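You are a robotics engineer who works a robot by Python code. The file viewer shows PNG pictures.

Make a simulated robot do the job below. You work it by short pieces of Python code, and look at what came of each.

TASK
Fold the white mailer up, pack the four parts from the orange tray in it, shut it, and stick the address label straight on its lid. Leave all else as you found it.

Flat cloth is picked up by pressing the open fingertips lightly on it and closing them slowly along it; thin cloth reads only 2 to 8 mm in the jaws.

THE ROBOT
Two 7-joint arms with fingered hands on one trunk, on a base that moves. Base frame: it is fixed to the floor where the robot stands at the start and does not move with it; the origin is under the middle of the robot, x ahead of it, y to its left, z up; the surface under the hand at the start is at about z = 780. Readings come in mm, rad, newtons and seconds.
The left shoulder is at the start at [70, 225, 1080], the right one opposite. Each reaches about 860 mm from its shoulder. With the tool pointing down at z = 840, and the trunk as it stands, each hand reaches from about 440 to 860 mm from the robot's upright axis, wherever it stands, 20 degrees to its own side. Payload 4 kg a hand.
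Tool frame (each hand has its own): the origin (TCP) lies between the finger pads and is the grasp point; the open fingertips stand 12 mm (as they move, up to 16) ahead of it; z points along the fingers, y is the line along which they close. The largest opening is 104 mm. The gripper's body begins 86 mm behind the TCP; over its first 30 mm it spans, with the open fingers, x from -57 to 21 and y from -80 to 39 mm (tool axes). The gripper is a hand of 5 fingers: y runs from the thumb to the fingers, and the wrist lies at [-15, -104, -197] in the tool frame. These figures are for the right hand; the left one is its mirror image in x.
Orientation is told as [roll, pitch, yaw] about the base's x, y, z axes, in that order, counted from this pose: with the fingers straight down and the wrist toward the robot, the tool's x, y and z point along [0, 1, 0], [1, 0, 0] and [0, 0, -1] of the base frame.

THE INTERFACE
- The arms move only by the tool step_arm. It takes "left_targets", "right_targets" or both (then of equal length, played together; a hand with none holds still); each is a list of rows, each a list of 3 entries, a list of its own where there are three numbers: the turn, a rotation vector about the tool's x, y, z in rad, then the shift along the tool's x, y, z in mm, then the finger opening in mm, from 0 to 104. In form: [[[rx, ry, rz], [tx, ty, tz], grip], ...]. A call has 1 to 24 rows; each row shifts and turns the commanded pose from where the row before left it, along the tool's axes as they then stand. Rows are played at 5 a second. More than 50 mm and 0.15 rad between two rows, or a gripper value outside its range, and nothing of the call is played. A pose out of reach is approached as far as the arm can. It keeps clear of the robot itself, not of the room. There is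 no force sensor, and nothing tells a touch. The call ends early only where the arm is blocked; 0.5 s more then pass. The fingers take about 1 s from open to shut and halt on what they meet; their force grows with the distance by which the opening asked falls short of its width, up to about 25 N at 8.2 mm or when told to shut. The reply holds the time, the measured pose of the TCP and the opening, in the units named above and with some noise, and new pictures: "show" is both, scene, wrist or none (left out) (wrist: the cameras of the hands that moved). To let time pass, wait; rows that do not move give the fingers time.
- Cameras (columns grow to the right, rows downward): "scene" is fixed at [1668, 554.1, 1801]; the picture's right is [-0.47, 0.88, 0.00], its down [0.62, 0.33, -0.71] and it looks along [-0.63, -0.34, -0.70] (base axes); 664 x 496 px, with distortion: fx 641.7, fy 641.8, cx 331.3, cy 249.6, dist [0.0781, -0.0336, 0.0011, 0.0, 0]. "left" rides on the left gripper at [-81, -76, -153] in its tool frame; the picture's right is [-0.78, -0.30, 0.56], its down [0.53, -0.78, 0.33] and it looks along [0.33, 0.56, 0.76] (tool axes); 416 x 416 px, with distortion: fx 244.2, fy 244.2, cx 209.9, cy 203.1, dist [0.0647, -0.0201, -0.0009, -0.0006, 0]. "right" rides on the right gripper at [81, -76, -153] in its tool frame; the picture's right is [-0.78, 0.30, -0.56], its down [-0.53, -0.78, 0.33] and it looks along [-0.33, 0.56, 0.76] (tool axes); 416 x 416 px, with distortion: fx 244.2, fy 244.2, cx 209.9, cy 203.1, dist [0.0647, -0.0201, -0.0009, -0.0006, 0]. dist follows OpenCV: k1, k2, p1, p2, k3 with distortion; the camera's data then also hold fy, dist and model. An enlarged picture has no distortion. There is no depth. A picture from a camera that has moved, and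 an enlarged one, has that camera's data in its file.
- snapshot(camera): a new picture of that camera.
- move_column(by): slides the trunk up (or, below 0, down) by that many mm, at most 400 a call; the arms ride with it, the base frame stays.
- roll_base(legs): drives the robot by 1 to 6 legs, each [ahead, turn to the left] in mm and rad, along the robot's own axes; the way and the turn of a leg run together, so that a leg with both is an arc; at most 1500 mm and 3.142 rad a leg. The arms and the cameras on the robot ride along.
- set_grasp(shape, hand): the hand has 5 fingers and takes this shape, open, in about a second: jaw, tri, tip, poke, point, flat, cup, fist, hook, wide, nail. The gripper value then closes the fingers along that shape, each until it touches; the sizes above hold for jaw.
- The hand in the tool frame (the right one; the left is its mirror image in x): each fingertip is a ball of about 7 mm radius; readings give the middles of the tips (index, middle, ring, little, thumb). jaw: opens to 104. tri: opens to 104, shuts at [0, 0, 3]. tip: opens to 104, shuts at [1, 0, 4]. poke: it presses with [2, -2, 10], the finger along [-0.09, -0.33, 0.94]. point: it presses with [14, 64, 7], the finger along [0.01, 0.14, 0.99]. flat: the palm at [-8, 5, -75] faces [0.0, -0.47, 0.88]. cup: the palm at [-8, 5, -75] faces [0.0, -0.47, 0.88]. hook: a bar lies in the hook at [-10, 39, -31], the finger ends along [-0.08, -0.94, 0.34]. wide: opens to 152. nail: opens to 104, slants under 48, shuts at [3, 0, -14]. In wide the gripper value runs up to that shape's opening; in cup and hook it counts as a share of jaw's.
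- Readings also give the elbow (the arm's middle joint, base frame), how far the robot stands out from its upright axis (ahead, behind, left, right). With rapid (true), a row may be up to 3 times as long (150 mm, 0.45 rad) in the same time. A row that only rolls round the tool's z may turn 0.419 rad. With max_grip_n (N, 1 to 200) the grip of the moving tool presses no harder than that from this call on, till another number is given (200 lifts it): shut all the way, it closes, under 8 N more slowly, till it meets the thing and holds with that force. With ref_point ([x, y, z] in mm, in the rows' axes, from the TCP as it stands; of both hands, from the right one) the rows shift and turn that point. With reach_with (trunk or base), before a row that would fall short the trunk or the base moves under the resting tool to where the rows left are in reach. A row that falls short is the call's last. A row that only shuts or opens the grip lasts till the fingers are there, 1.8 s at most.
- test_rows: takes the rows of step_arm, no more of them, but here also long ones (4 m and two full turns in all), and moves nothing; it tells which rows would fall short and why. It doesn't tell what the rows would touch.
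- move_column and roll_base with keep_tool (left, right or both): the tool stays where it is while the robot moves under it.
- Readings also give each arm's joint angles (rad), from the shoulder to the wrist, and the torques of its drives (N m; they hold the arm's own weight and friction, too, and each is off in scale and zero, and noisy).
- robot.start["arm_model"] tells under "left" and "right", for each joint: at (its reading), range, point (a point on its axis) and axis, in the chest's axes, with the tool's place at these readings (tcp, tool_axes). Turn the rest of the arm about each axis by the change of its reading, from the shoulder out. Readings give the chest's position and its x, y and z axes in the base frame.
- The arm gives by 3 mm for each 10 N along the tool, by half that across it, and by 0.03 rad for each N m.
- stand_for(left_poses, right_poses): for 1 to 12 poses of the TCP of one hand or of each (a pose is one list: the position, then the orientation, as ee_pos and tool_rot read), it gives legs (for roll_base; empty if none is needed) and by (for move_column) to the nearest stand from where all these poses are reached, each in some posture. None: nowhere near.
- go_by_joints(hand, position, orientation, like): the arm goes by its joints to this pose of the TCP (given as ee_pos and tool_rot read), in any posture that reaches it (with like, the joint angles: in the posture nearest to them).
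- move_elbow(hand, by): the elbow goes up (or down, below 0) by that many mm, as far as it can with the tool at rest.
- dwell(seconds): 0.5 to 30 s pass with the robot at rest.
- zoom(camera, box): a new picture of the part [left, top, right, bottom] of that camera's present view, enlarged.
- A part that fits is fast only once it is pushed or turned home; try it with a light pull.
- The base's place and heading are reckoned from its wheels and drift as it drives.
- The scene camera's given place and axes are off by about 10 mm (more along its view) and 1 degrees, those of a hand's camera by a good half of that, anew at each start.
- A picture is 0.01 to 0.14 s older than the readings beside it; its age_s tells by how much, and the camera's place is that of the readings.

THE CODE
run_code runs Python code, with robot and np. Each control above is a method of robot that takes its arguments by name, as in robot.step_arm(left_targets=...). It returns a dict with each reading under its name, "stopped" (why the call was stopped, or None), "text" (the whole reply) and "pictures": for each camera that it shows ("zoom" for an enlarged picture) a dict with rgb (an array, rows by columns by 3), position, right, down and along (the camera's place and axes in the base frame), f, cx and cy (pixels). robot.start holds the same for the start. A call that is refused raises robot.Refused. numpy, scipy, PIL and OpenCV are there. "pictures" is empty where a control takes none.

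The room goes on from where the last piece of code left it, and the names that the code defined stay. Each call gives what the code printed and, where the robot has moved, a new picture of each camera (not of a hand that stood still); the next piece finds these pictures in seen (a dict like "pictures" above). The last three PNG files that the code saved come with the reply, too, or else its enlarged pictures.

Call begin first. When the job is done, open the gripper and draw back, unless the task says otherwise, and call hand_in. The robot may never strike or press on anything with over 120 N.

Request:
begin()

```text
The code runs in /workdir/runs/start0.
clock: 0.0
left_ee_pos: [513.6, 159.9, 968.8]
left_tool_rot: [-0.001, 0.0, -0.001]
left_grip_width: 103.8
left_shape: jaw
left_fingertips: [[-5.9, 57.4, 2.9], [11.2, 59.4, 4.4], [28.4, 59.8, 0.2], [42.8, 57.0, -19.8], [-0.1, -58.9, 2.0]]
left_joint angles: [1.07, 0.559, -0.642, 2.1, 0.775, -2.011, 0.895]
left_joint torques: [14.8, 0.94, 5.01, 1.09, -0.56, 0.36, 0.07]
left_elbow: [327.6, 391.6, 958.3]
right_ee_pos: [489.9, -307.4, 998.7]
right_tool_rot: [0.001, -0.002, 0.0]
right_grip_width: 103.8
right_shape: jaw
right_fingertips: [[5.9, 58.0, 3.2], [-10.5, 58.5, 4.6], [-27.6, 59.2, -0.3], [-42.8, 57.6, -19.7], [-0.2, -58.9, 2.2]]
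right_joint angles: [0.883, 0.826, -0.201, 2.115, 0.963, -2.0, 0.578]
right_joint torques: [12.44, 5.09, 4.45, 0.54, -0.48, 0.61, 0.05]
right_elbow: [257.6, -467.7, 948.4]
trunk travel left (down, up): [-575.0, 365.0]
robot x, y, heading: [-3.3, 1.3, -0.001]
stands out: [590.0, 270.0, 467.0, 545.0]
chest position: [0.3, -1.3, 1080.0]
chest axes: [[1.0, 0.0, -0.0002], [0.0, 1.0, 0.0001], [0.0002, -0.0001, 1.0]]
at 0 s; pictures: scene, right, left
```

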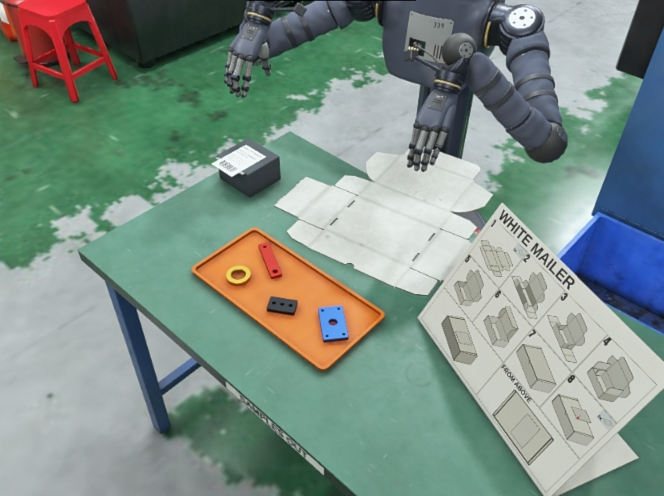

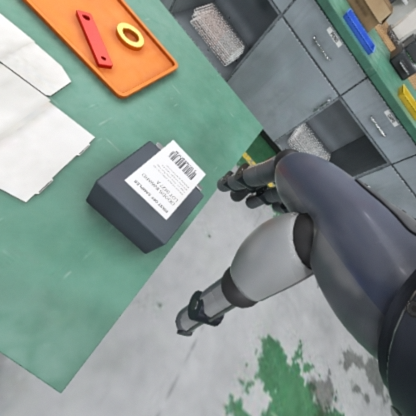

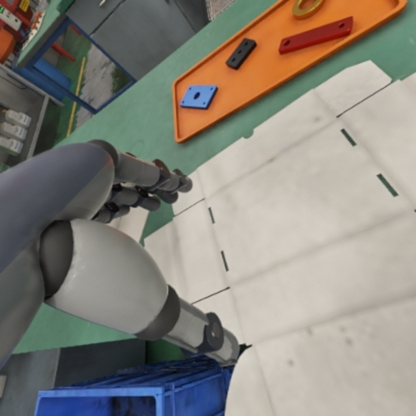

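```python
from PIL import Image
import cv2
def save(p,name):
    Image.fromarray(p['rgb'] if isinstance(p,dict) else p).save(name)
r=robot.zoom(camera='scene',box=[410,190,664,496]); save(r['pictures']['zoom'],'a.png'); print(r['pictures']['zoom']['rgb'].shape, r['text'])
r=robot.zoom(camera='scene',box=[450,210,590,350]); save(r['pictures']['zoom'],'b.png')
r=robot.zoom(camera='scene',box=[260,130,510,310]); save(r['pictures']['zoom'],'c.png')
print(robot.start.keys())
print(robot.start['arm_model'])
```

```text
(498, 664, 3) 1.65 times; it has an f, cx and cy of its own
dict_keys(['stopped', 'text', 'clock', 'left_ee_pos', 'left_tool_rot', 'left_grip_width', 'left_shape', 'left_fingertips', 'left_joint angles', 'left_joint torques', 'left_elbow', 'right_ee_pos', 'right_tool_rot', 'right_grip_width', 'right_shape', 'right_fingertips', 'right_joint angles', 'right_joint torques', 'right_elbow', 'trunk travel left (down, up)', 'robot x, y, heading', 'stands out', 'chest position', 'chest axes', 'pictures', 'arm_model'])
{'left': {'at': [1.07041, 0.55868, -0.64193, 2.09998, 0.77545, -2.0101, 0.89448], 'range': [[-1.15192, 2.96706], [-0.40143, 2.56563], [-2.56563, 2.56563], [0.03491, 2.51327], [-2.86234, 2.86234], [-2.00713, 2.00713], [-3.00197, 3.00197]], 'point': [[69.8, 155.1, 0.1], [69.8, 225.1, 0.1], [143.5, 277.5, -40.2], [328.6, 389.8, -123.1], [367.6, 323.8, -57.1], [409.0, 175.0, 86.4], [442.1, 175.0, 42.5]], 'axis': [[0.0, -1.0, 0.0001], [0.4796, 0.0, 0.8775], [-0.7441, -0.5301, 0.4067], [0.0854, -0.6791, -0.729], [-0.1965, 0.7059, -0.6806], [-0.6228, -0.6259, -0.4694], [-0.6018, 0.0, 0.7986]], 'slides': [False, False, False, False, False, False, False], 'tcp': [513.5, 160.0, -110.9], 'tool_axes': [[0.0, 1.0, 0.0], [1.0, 0.0, 0.0], [0.0, 0.0, -1.0]]}, 'right': {'at':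 [0.88226, 0.82554, -0.20071, 2.11569, 0.96395, -2.0005, 0.57805], 'range': [[-1.15192, 2.96706], [-0.40143, 2.56563], [-2.56563, 2.56563], [0.03491, 2.51327], [-2.86234, 2.86234], [-2.00713, 2.00713], [-3.00197, 3.00197]], 'point': [[69.8, -154.9, 0.1], [69.8, -224.9, 0.1], [121.7, -297.7, -42.6], [257.4, -464.8, -128.8], [309.4, -426.7, -50.8], [384.8, -322.0, 115.9], [417.9, -322.0, 72.0]], 'axis': [[0.0, -1.0, 0.0001], [-0.6352, 0.0, -0.7723], [0.5238, -0.7349, -0.4307], [-0.4295, -0.6645, 0.6115], [0.3575, 0.4966, 0.7909], [0.4362, -0.8376, 0.3288], [0.6017, -0.0002, -0.7987]], 'slides': [False, False, False, False, False, False, False], 'tcp': [489.2, -307.0, -81.4], 'tool_axes': [[0.0002, 1.0, 0.0], [1.0, -0.0002, -0.0002], [-0.0002, 0.0, -1.0]]}}
at 0 s; pictures: a.png, b.png, c.png
```

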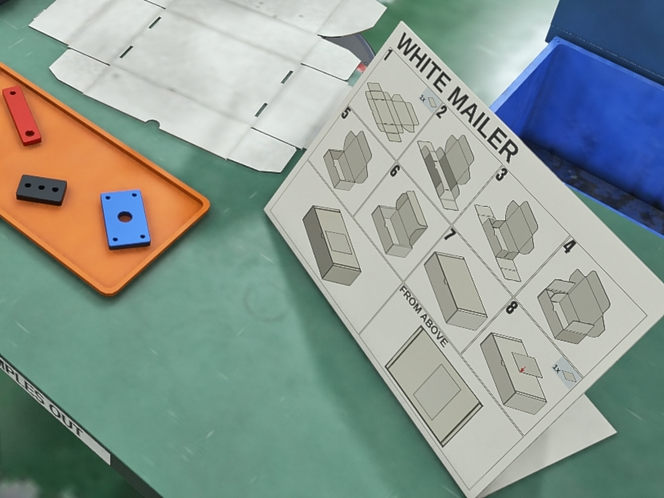

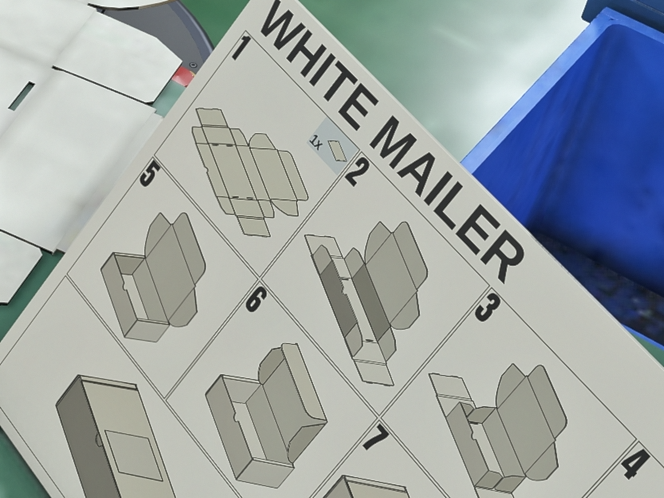

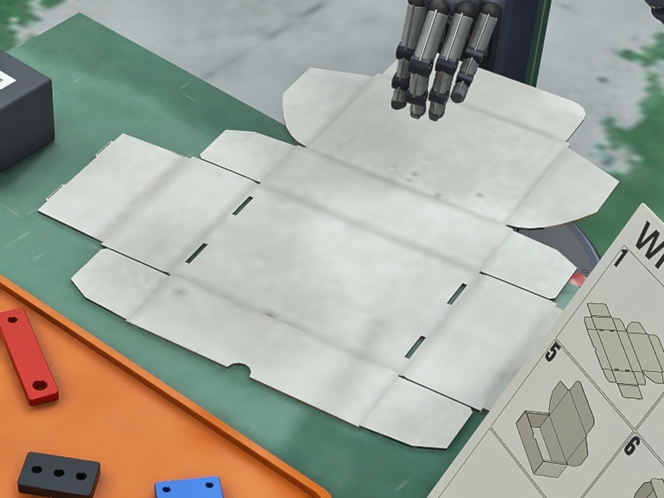

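```python
def zm(cam,box):
    return robot.zoom(camera=cam,box=box)['pictures']['zoom']
boxes=[[465,222,545,292],[495,255,575,335],[530,295,610,375],[570,340,655,420],[440,255,510,325],[470,290,540,360],[500,328,580,408],[540,380,625,460],[425,300,505,380],[480,360,570,480]]
ims=[zm('scene',b)['rgb'] for b in boxes]
print([i.shape for i in ims])
save(np.vstack([np.hstack(ims[0:2]),np.hstack(ims[2:4])]),'a.png')
save(np.vstack([np.hstack(ims[4:6]),np.hstack(ims[6:8])]),'b.png')
save(np.hstack(ims[8:10]),'c.png')
```

```text
[(498, 664, 3), (498, 664, 3), (498, 664, 3), (498, 664, 3), (498, 664, 3), (498, 664, 3), (498, 664, 3), (498, 664, 3), (498, 664, 3), (498, 664, 3)]
at 0 s; pictures: a.png, b.png, c.png
```

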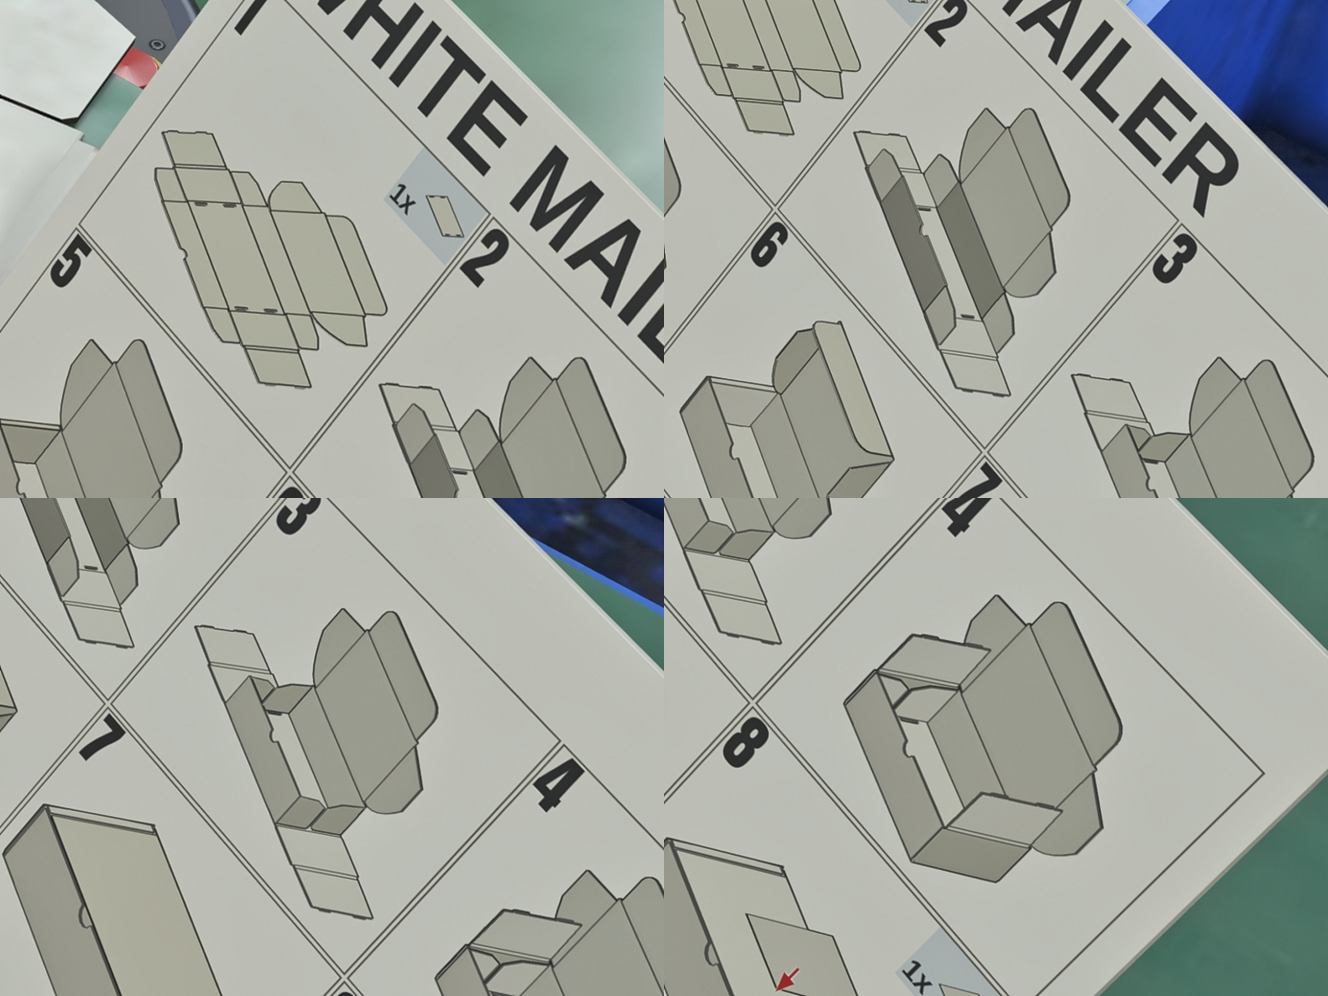

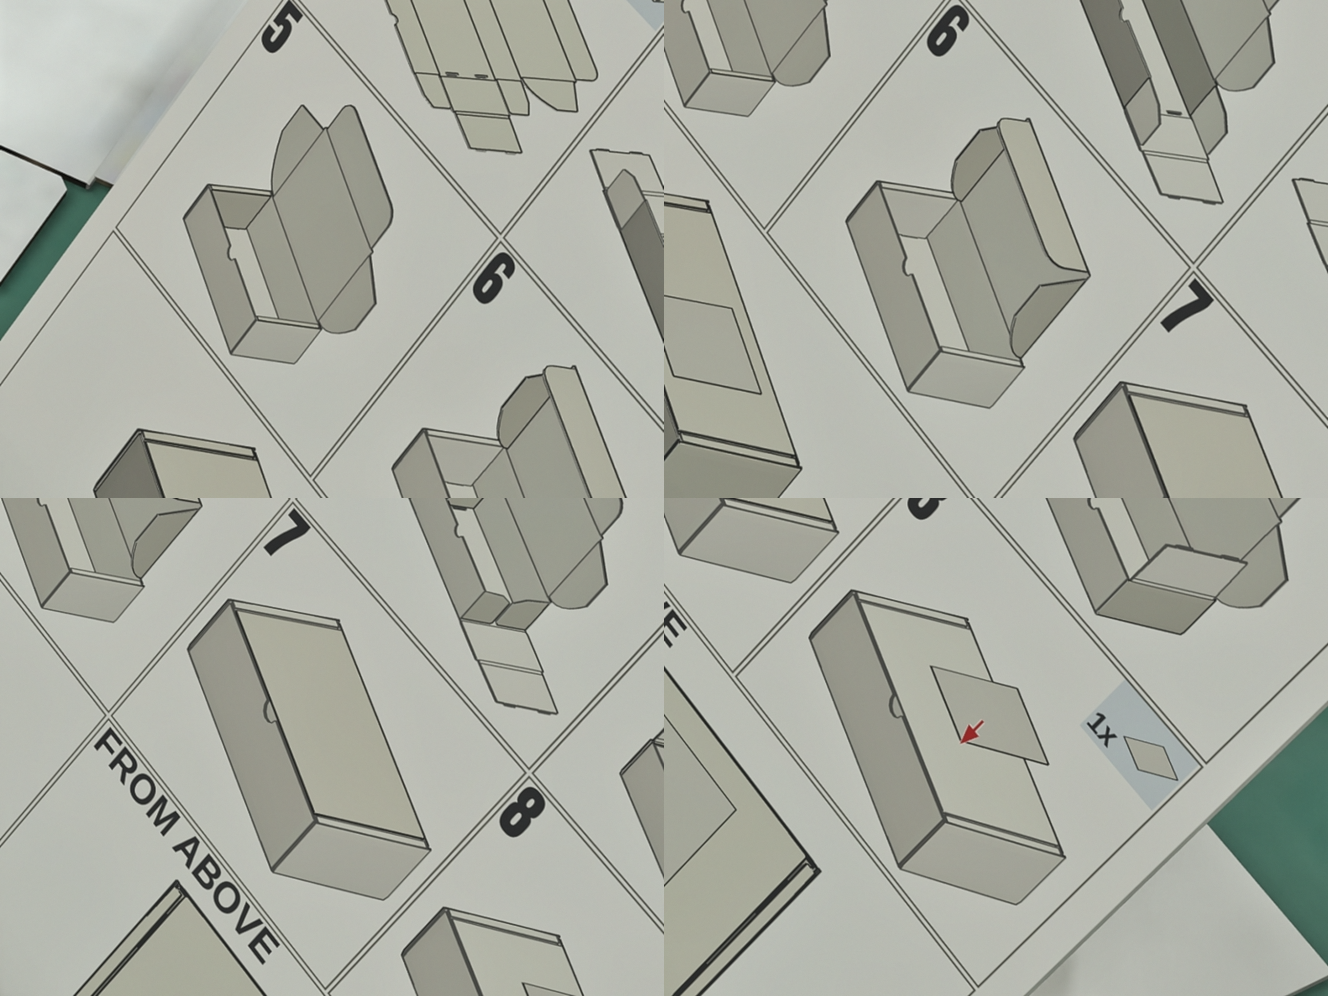

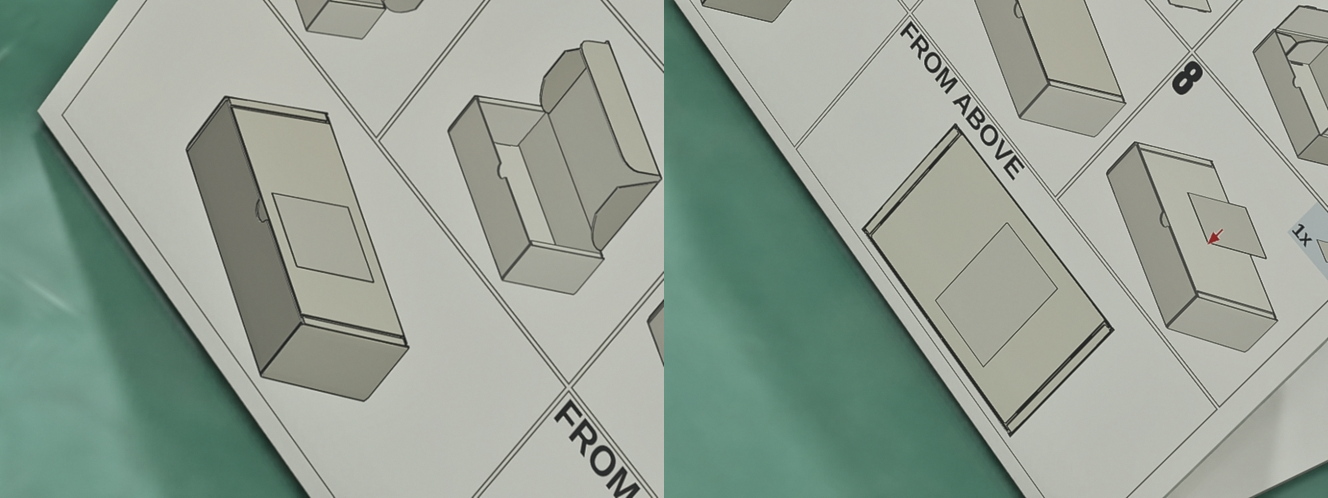

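```python
from scipy.spatial.transform import Rotation as Rot
p=robot.start['pictures']['scene']
print({k:(v if k!='rgb' else v.shape) for k,v in p.items()})
p=robot.start['pictures']['left']
print({k:(v if k!='rgb' else v.shape) for k,v in p.items()})
z=zm('scene',[260,130,510,310]); print({k:(v if k!='rgb' else v.shape) for k,v in z.items()})
def camR(p): return np.array([p['right'],p['down'],p['along']],float)
def Kd(p):
    K=np.array([[p['f'],0,p['cx']],[0,p.get('fy',p['f']),p['cy']],[0,0,1.]])
    d=np.array(p.get('dist',[0,0,0,0,0]) if p.get('dist') is not None else [0]*5,float)
    return K,d
def proj(p,X):
    X=np.asarray(X,float).reshape(-1,3)
    c=(X-np.array(p['position']))@camR(p).T
    K,d=Kd(p)
    x=c[:,0]/c[:,2]; y=c[:,1]/c[:,2]; r2=x*x+y*y
    k=1+d[0]*r2+d[1]*r2*r2+d[4]*r2**3
    xd=x*k+2*d[2]*x*y+d[3]*(r2+2*x*x); yd=y*k+d[2]*(r2+2*y*y)+2*d[3]*x*y
    uv=np.stack([K[0,0]*xd+K[0,2],K[1,1]*yd+K[1,2]],1)
    uv[(c[:,2]<=0)|(r2>2.5)]=-1e4
    return uv
def ray(p,uv):
    K,d=Kd(p)
    n=cv2.undistortPoints(np.array(uv,float).reshape(-1,1,2),K,d).reshape(-1,2)
    v=np.c_[n,np.ones(len(n))]@camR(p)
    return v/np.linalg.norm(v,axis=1,keepdims=True)
def onz(p,uv,z):
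    v=ray(p,uv); o=np.array(p['position'],float)
    return o+v*((z-o[2])/v[:,2])[:,None]
def top(p,x0,x1,y0,y1,z=780,s=1.5,grid=50):
    # picture: up = +x, right = -y
    H=int((x1-x0)*s); W=int((y1-y0)*s)
    xx=x1-np.arange(H)/s; yy=y1-np.arange(W)/s
    X,Y=np.meshgrid(xx,yy,indexing='ij')
    uv=proj(p,np.stack([X,Y,np.full_like(X,z)],-1)).reshape(H,W,2).astype(np.float32)
    im=cv2.remap(p['rgb'],uv[...,0],uv[...,1],cv2.INTER_CUBIC).copy()
    if grid:
        ov=im.copy()
        for x in range(int(np.ceil(x0/grid)*grid),int(x1),grid):
            r=int(round((x1-x)*s)); cv2.line(ov,(0,r),(W,r),(0,0,255),1); cv2.putText(im,str(x),(2,r-2),0,0.4,(255,0,0),1);cv2.putText(ov,str(x),(2,r-2),0,0.4,(255,0,0),1)
        for y in range(int(np.ceil(y0/grid)*grid),int(y1),grid):
            c=int(round((y1-y)*s)); cv2.line(ov,(c,0),(c,H),(0,0,255),1); cv2.putText(im,str(y),(c+2,12),0,0.4,(255,0,0),1); cv2.putText(ov,str(y),(c+2,12),0,0.4,(255,0,0),1)
        im=cv2.addWeighted(im,0.75,ov,0.25,0)
    return im
save(top(robot.start['pictures']['scene'],250,1200,-500,800,s=1),'a.png')
save(top(z,330,850,-250,400,s=2),'b.png')
save(top(robot.start['pictures']['left'],330,850,-250,400,s=2),'c.png')
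```

```text
{'position': array([1668. ,  554.1, 1801. ]), 'right': array([-0.4735,  0.8808,  0.    ]), 'down': array([ 0.6172,  0.3318, -0.7135]), 'along': array([-0.6284, -0.3378, -0.7007]), 'f': 641.7, 'cx': 331.3, 'cy': 249.6, 'fy': 641.8, 'dist': array([ 0.0781, -0.0336,  0.0011,  0.    ,  0.    ]), 'model': 'radial', 'age_s': 0.054, 'rgb': (496, 664, 3)}
{'position': array([ 436.7,   77.4, 1122.6]), 'right': array([-0.2976, -0.7757, -0.5566]), 'down': array([-0.7763,  0.5359, -0.3319]), 'along': array([ 0.5557,  0.3333, -0.7617]), 'f': 244.2, 'cx': 209.9, 'cy': 203.1, 'fy': 244.2, 'dist': array([ 0.0647, -0.0201, -0.0009, -0.0006,  0.    ]), 'model': 'radial', 'age_s': 0.031, 'rgb': (416, 416, 3)}
{'position': array([1668. ,  554.1, 1801. ]), 'right': array([-0.4735,  0.8808,  0.    ]), 'down': array([ 0.6172,  0.3318, -0.7135]), 'along': array([-0.6284, -0.3378, -0.7007]), 'f': 1712.0, 'cx': 189.9, 'cy': 327.5, 'age_s': 0.054, 'rgb': (498, 664, 3)}
at 0 s; pictures: a.png, b.png, c.png
```

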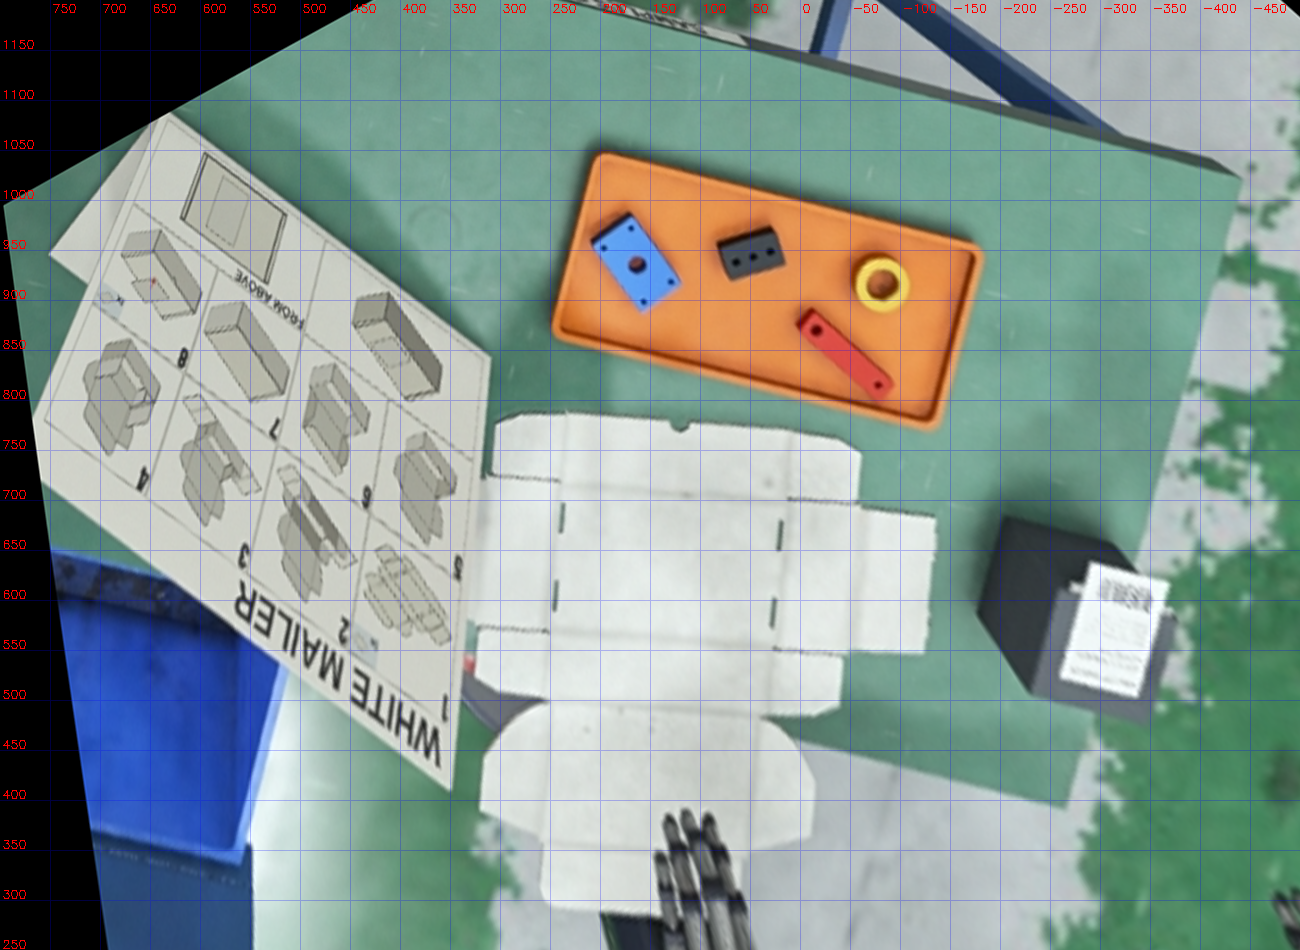

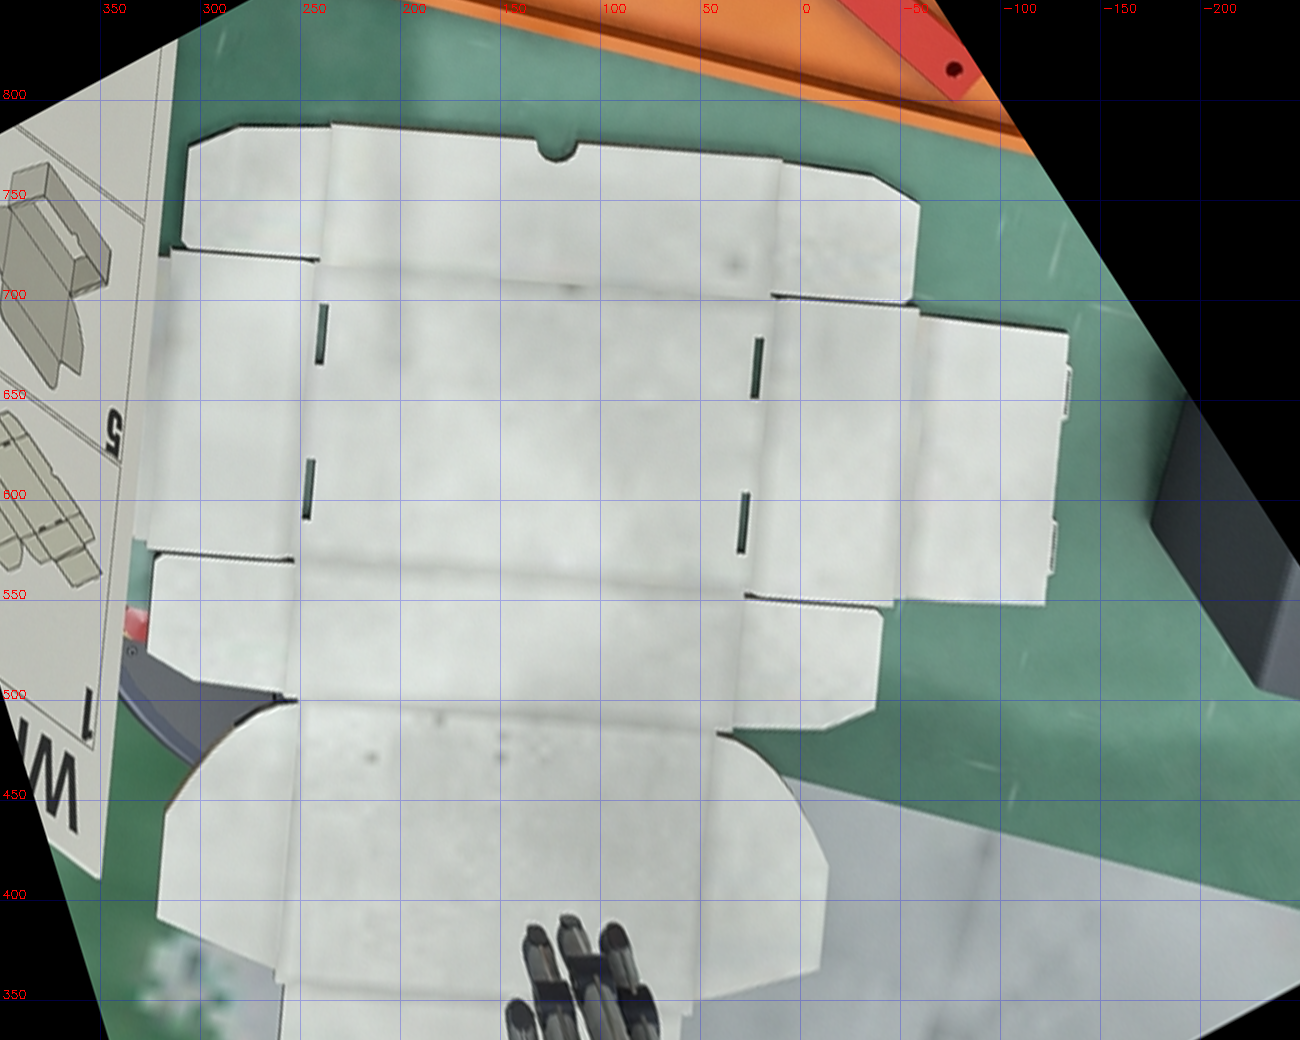

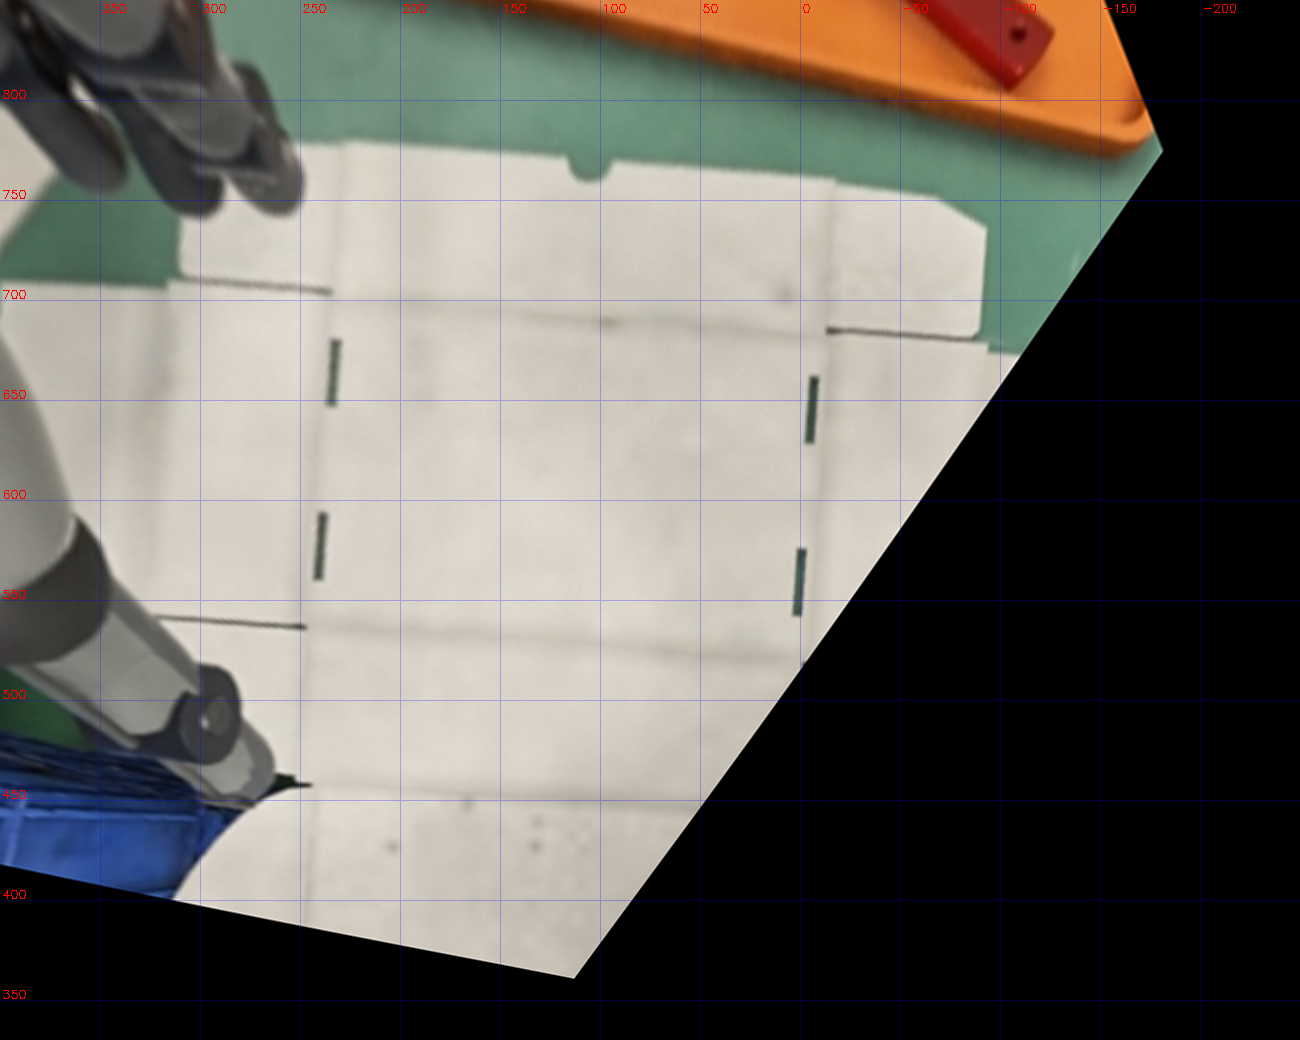

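```python
R0=np.array([[0,1,0],[1,0,0],[0,0,-1.]]).T
def rpy2R(r): return Rot.from_euler('xyz',r).as_matrix()@R0
def R2rpy(R): return Rot.from_matrix(R@R0.T).as_euler('xyz')
def Rz(d): return Rot.from_euler('z',d,degrees=True).as_matrix()
def Ry(d): return Rot.from_euler('y',d,degrees=True).as_matrix()
def Rx(d): return Rot.from_euler('x',d,degrees=True).as_matrix()
A=lambda *a: np.array(a,float)
np.set_printoptions(precision=2,suppress=True,linewidth=160)
S={'last':robot.start}
CMD={h:dict(p=np.array(robot.start[h+'_ee_pos'],float),R=rpy2R(robot.start[h+'_tool_rot']),g=104.) for h in ('left','right')}
def meas(h,r=None):
    r=r or S['last']; return np.array(r[h+'_ee_pos'],float),rpy2R(r[h+'_tool_rot'])
def resync(h):
    p,R=meas(h); CMD[h]['p']=p; CMD[h]['R']=R
def interp(p0,R0_,g0,p1,R1,g1,n):
    rv=Rot.from_matrix(R0_.T@R1).as_rotvec()
    return [(p0+(p1-p0)*k/n,R0_@Rot.from_rotvec(rv*k/n).as_matrix(),g0+(g1-g0)*k/n) for k in range(1,n+1)]
def nsteps(p0,Ra,p1,Rb,v,w):
    return max(1,int(np.ceil(np.linalg.norm(p1-p0)/v)),int(np.ceil(np.linalg.norm(Rot.from_matrix(Ra.T@Rb).as_rotvec())/w)))
def torows(p,R,seq):
    rows=[]
    for (p1,R1,g) in seq:
        rows.append([Rot.from_matrix(R.T@R1).as_rotvec().tolist(),(R.T@(p1-p)).tolist(),float(g)]); p,R=p1,R1
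    return rows
def state(h,r=None):
    r=r or S['last']; p,R=meas(h,r); c=CMD[h]
    e=Rot.from_matrix(R@c['R'].T).as_rotvec()
    return f"{h} p={p} err={p-c['p']} rerr={np.degrees(e)} grip={r[h+'_grip_width']}"
def play(seqs,show=None,quiet=False,**kw):
    n=max(len(s) for s in seqs.values())
    for h in seqs: seqs[h]=seqs[h]+[seqs[h][-1]]*(n-len(seqs[h]))
    for i in range(0,n,24):
        a={h+'_targets':torows(CMD[h]['p'],CMD[h]['R'],seqs[h][i:i+24]) for h in seqs}
        if show and i+24>=n: a['show']=show
        r=robot.step_arm(**a,**kw); S['last']=r
        for h in seqs:
            p,R,g=seqs[h][min(i+24,n)-1]; CMD[h]=dict(p=p.copy(),R=R.copy(),g=g)
        if r['stopped']:
            print('STOPPED',r['stopped']); print(r['text'][:600])
            for h in seqs: print(state(h)); resync(h)
            return r
    if not quiet:
        for h in seqs: print(state(h))
    return r
def plan(h,wps,v=30,w=0.12):
    p,R,g=CMD[h]['p'],CMD[h]['R'],CMD[h]['g']; seq=[]
    for wp in wps:
        p1=p if wp[0] is None else np.array(wp[0],float)
        R1=R if len(wp)<2 or wp[1] is None else wp[1]
        g1=g if len(wp)<3 or wp[2] is None else wp[2]
        seq+=interp(p,R,g,p1,R1,g1,nsteps(p,R,p1,R1,v,w)); p,R,g=p1,R1,g1
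    return seq
def go(h,p=None,R=None,g=None,v=30,w=0.12,**kw): return play({h:plan(h,[(p,R,g)],v,w)},**kw)
def path(h,wps,v=30,w=0.12,**kw): return play({h:plan(h,wps,v,w)},**kw)
def test(h,wps):
    p,R=CMD[h]['p'],CMD[h]['R']
    seq=[(np.array(w[0],float),w[1],CMD[h]['g']) for w in wps]
    r=robot.test_rows(**{h+'_targets':torows(p,R,seq)}); return r['text']
def snap(cam):
    r=robot.snapshot(camera=cam); return r['pictures'][cam]
print(test('left',[([560,200,1050],R0)]))
print(test('right',[([500,0,1050],R0)]))
r=robot.snapshot(camera='left'); print(r.keys(), r['text'])
```

```text
every row is in reach
left fingertips at the last pose, as now bent (base frame): [[618.0, 194.0, 1047.0], [619.0, 211.0, 1046.0], [620.0, 228.0, 1050.0], [617.0, 243.0, 1069.0], [501.0, 200.0, 1048.0]]
every row is in reach
right fingertips at the last pose, as now bent (base frame): [[558.0, 6.0, 1046.0], [559.0, -11.0, 1045.0], [559.0, -28.0, 1049.0], [557.0, -43.0, 1068.0], [441.0, 0.0, 1048.0]]
dict_keys(['stopped', 'text', 'taken', 'pictures']) taken
at 0 s; pictures: scene
```

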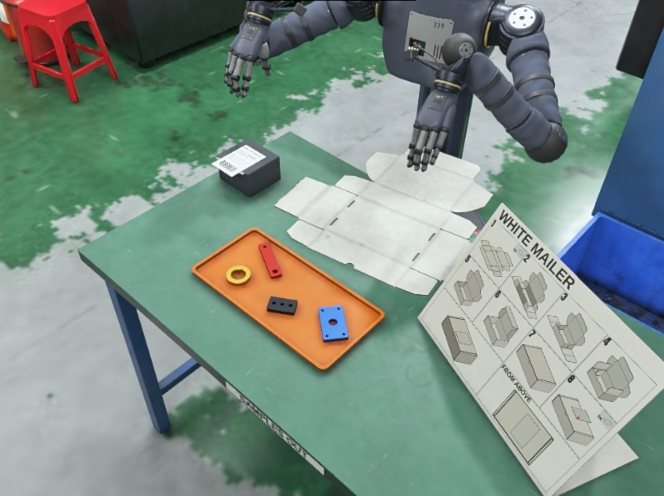

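```python
V=[]
def rec(h,tag=''):
    r=robot.dwell(seconds=0.5); S['last']=r
    p=snap(h); V.append(dict(h=h,pic=p,pose=meas(h),cmd=(CMD[h]['p'].copy(),CMD[h]['R'].copy()),tag=tag)); return p
rec('left'); rec('right')
go('left',[520,250,1060],R0); rec('left')
go('left',[450,250,1000],Rz(-20)@R0); rec('left')
go('left',[560,230,960],Rz(-35)@R0); rec('left')
go('left',[480,330,1080],R0); rec('left')
go('right',[520,-60,1050],R0); rec('right')
go('right',[560,-20,980],Rz(30)@R0); rec('right')
go('right',[480,20,1000],Rz(15)@R0); rec('right')
def tile(ims,nc):
    ims=[i['rgb'] if isinstance(i,dict) else i for i in ims]
    H=max(i.shape[0] for i in ims); W=max(i.shape[1] for i in ims)
    ims=[np.pad(i,((0,H-i.shape[0]),(0,W-i.shape[1]),(0,0))) for i in ims]
    while len(ims)%nc: ims.append(np.zeros_like(ims[0]))
    return np.vstack([np.hstack(ims[i:i+nc]) for i in range(0,len(ims),nc)])
save(tile([v['pic'] for v in V],3),'a.png')
```

```text
left p=[ 518.3  249.4 1059.5] err=[-1.7 -0.6 -0.5] rerr=[-0.06  0.11 -0.06] grip=103.8
STOPPED stopped in row 4 (left hand): the arm was blocked; the commanded pose is now the measured one
clock: 4.4
left_ee_pos: [457.3, 248.2, 1004.9]
left_tool_rot: [0.004, 0.003, -0.316]
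left_grip_width: 103.8
left_shape: jaw
left_fingertips: [[-5.9, 57.4, 2.9], [11.2, 59.4, 4.4], [28.4, 59.8, 0.2], [42.8, 57.0, -19.8], [-0.1, -58.9, 2.0]]
left_joint angles: [1.283, 1.164, -0.784, 2.21, 1.386, -1.552, 0.639]
left_joint torques: [10.82, 1.84, 6.25, -0.84, -0.45, 0.43, 0.1]
left_elbow: [211.0, 524.3, 1055.9]
right_ee_pos: [490.4, -307.5, 998.2]
right_tool_rot: [0.001, 0.0, 0.0]
right_grip_width: 103.8
right_shape: jaw
right_fingertips: [[5.9, 58.0, 3.2], [-10.5, 58.5, 4.6], [-27.6, 59.2, -0.3], 
left p=[ 457.3  248.2 1004.9] err=[ 7.3 -1.8  4.9] rerr=[0.27 0.09 1.89] grip=103.8
left p=[558.4 230.2 959.9] err=[-1.6  0.2 -0.1] rerr=[ 0.01 -0.08 -0.06] grip=103.8
left p=[ 482.4  330.2 1078.3] err=[ 2.4  0.2 -1.7] rerr=[-0.4   0.12 -0.34] grip=103.8
right p=[ 518.7  -61.7 1049.8] err=[-1.3 -1.7 -0.2] rerr=[-0.06  0.17  0.  ] grip=103.6
right p=[558.4 -22.5 977.8] err=[-1.6 -2.5 -2.2] rerr=[ 0.12  0.14 -0.21] grip=103.6
right p=[480.9  21.8 998.7] err=[ 0.9  1.8 -1.3] rerr=[-0.14  0.32 -0.16] grip=103.6
at 17 s; pictures: scene, right, left, a.png
```

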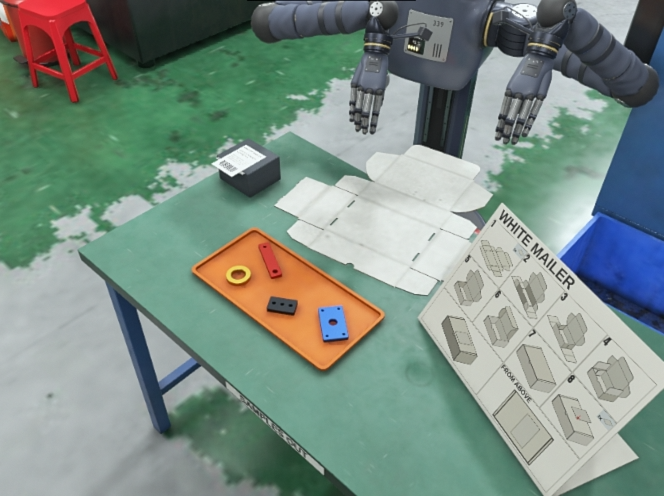

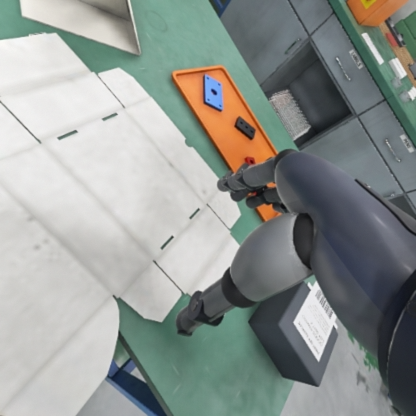

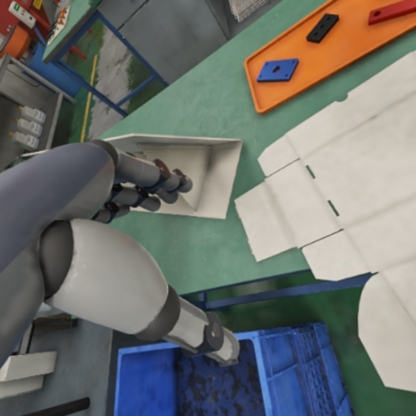

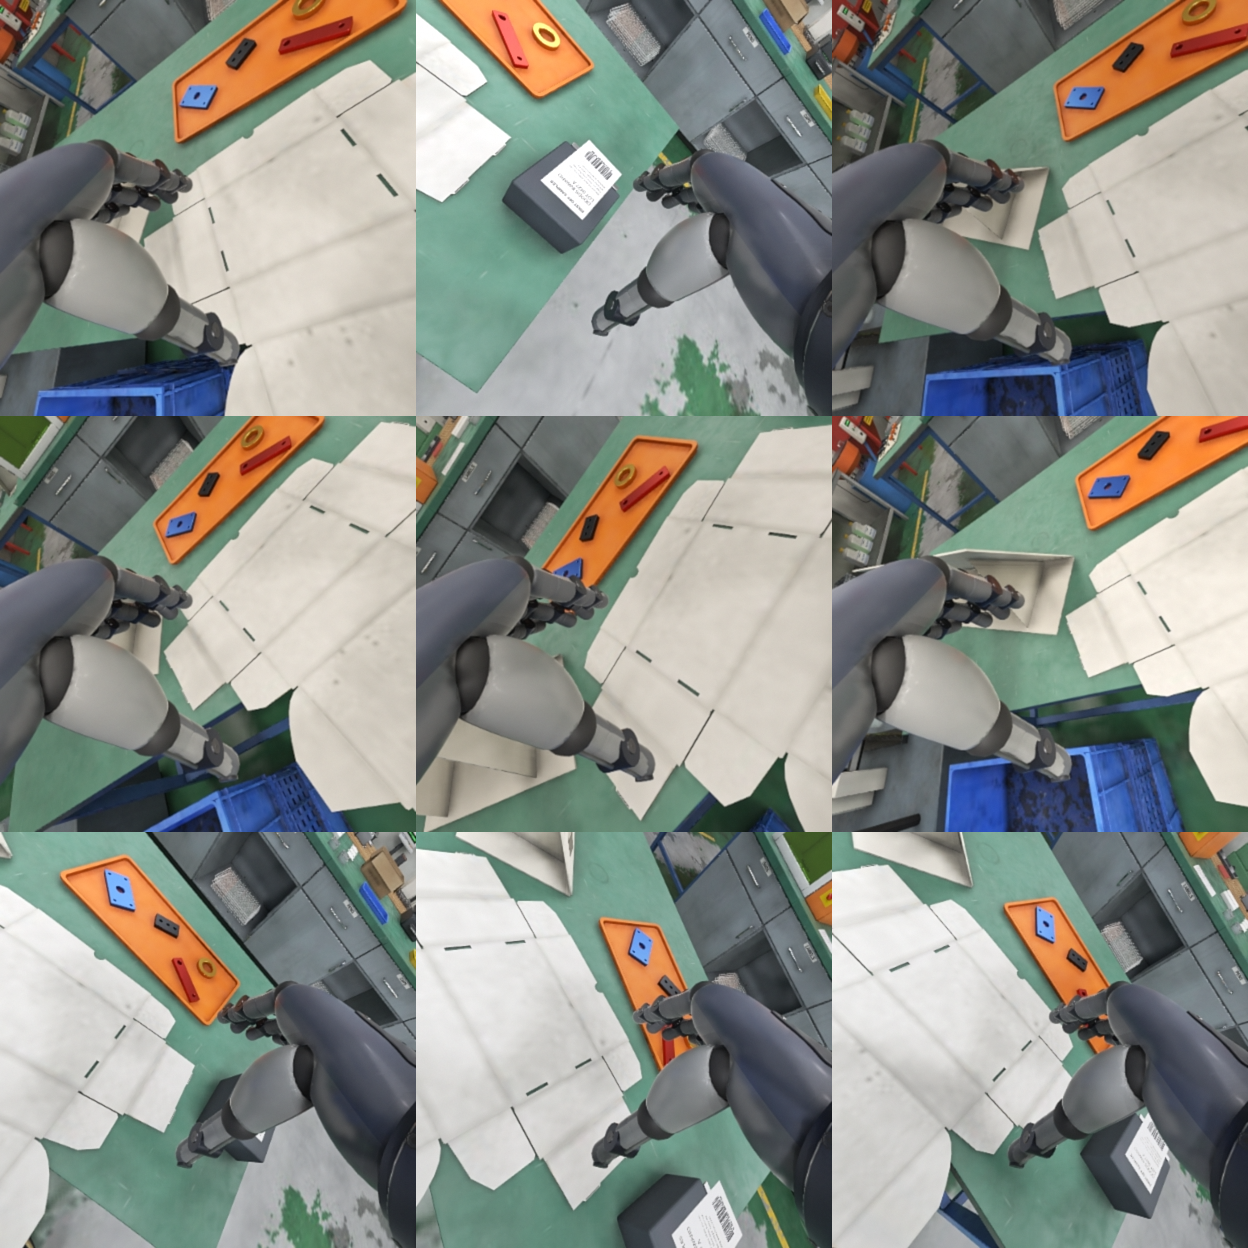

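```python
print(S['last']['text'])
sc=snap('scene')
for uv in [(597,213),(593,215),(640,80),(655,85)]:
    for z_ in (0,300,600,1000): print(uv,z_,onz(sc,[uv],z_)[0])
save(zm('scene',[440,0,664,250]),'a.png')
```

```text
clock: 17.1
left_ee_pos: [482.9, 329.7, 1077.5]
left_tool_rot: [0.0, 0.003, -0.007]
left_grip_width: 103.8
left_shape: jaw
left_fingertips: [[-5.9, 57.4, 2.9], [11.2, 59.4, 4.4], [28.4, 59.8, 0.2], [42.8, 57.0, -19.8], [-0.1, -58.9, 2.0]]
left_joint angles: [1.436, 1.176, -0.737, 2.004, 1.36, -1.765, 0.684]
left_joint torques: [11.42, 7.87, 5.56, -0.59, -0.51, 0.5, 0.08]
left_elbow: [211.0, 524.0, 1082.3]
right_ee_pos: [480.9, 21.8, 998.6]
right_tool_rot: [-0.001, 0.006, 0.261]
right_grip_width: 103.6
right_shape: jaw
right_fingertips: [[5.9, 58.0, 3.2], [-10.5, 58.5, 4.6], [-27.6, 59.2, -0.3], [-42.8, 57.6, -19.7], [-0.2, -58.9, 2.2]]
right_joint angles: [1.63, 0.34, -1.267, 1.963, 1.114, -1.689, 1.265]
right_joint torques: [15.86, -0.24, 6.87, -1.24, -0.87, 0.18, 0.04]
right_elbow: [383.7, -316.8, 1108.3]
trunk travel left (down, up): [-581.0, 359.0]
robot x, y, heading: [-3.3, 1.3, -0.001]
stands out: [559.0, 270.0, 602.0, 383.0]
chest position: [2.7, 0.1, 1085.7]
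chest axes: [[1.0, -0.0002, -0.0042], [0.0002, 1.0, 0.0006], [0.0042, -0.0006, 1.0]]
(597, 213) 0 [-669.2   564.31    0.  ]
(597, 213) 300 [-279.88  562.61  300.  ]
(597, 213) 600 [109.44 560.91 600.  ]
(597, 213) 1000 [ 628.53  558.64 1000.  ]
(593, 215) 0 [-648.58  552.63    0.  ]
(593, 215) 300 [-262.7   552.87  300.  ]
(593, 215) 600 [123.18 553.12 600.  ]
(593, 215) 1000 [ 637.69  553.44 1000.  ]
(640, 80) 0 [-1867.99   525.41     0.  ]
(640, 80) 300 [-1278.99   530.19   300.  ]
(640, 80) 600 [-689.98  534.97  600.  ]
(640, 80) 1000 [  95.36  541.34 1000.  ]
(655, 85) 0 [-1849.73   603.03     0.  ]
(655, 85) 300 [-1263.76   594.88   300.  ]
(655, 85) 600 [-677.8   586.73  600.  ]
(655, 85) 1000 [ 103.48  575.86 1000.  ]
at 17 s; pictures: a.png
```

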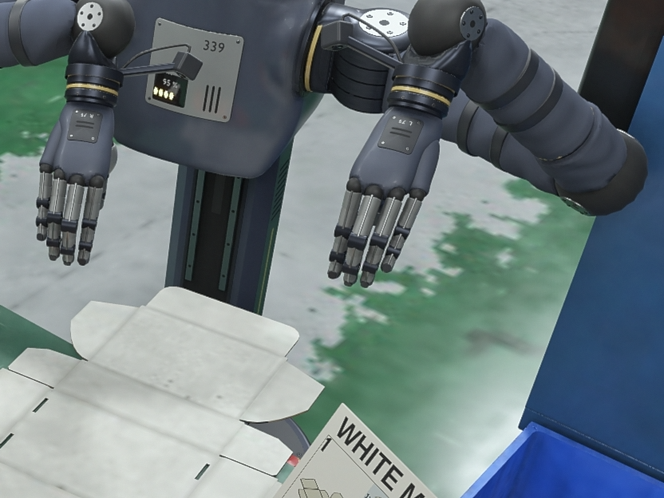

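```python
resync('left')
r=go('left',[540,270,1050],R0,v=15)
print(r['left_elbow'],r['left_joint angles'],r['left_joint torques'])
r=robot.move_elbow(hand='left',by=-80); S['last']=r
print(r['stopped'],r['left_elbow'],r['left_joint angles'],r['left_joint torques'], state('left'))
for k in (0,2,5):
    p=V[k]['pic']; print(k,p['position'])
save(cv2.resize(V[5]['pic']['rgb'],None,fx=2.5,fy=2.5,interpolation=cv2.INTER_CUBIC),'a.png')
```

```text
left p=[ 537.   271.5 1051.4] err=[-3.   1.5  1.4] rerr=[-0.06 -0.11 -0.  ] grip=103.8
[277.8, 479.5, 1065.7] [1.422, 0.939, -0.824, 1.908, 1.175, -1.759, 0.759] [13.56, 0.71, 6.31, 0.25, -0.56, 0.45, 0.13]
None [310.4, 440.2, 1006.1] [1.211, 0.735, -0.463, 1.901, 0.962, -1.998, 0.632] [15.48, 1.09, 4.76, 0.85, -0.49, 0.58, 0.1] left p=[ 536.7  271.8 1051.7] err=[-3.3  1.8  1.7] rerr=[-0.34 -0.29  0.34] grip=103.8
0 [ 436.6   77.3 1122.6]
2 [ 442.7  167.8 1212.3]
5 [ 405.2  250.4 1231.4]
at 20 s; pictures: scene, right, left, a.png
```

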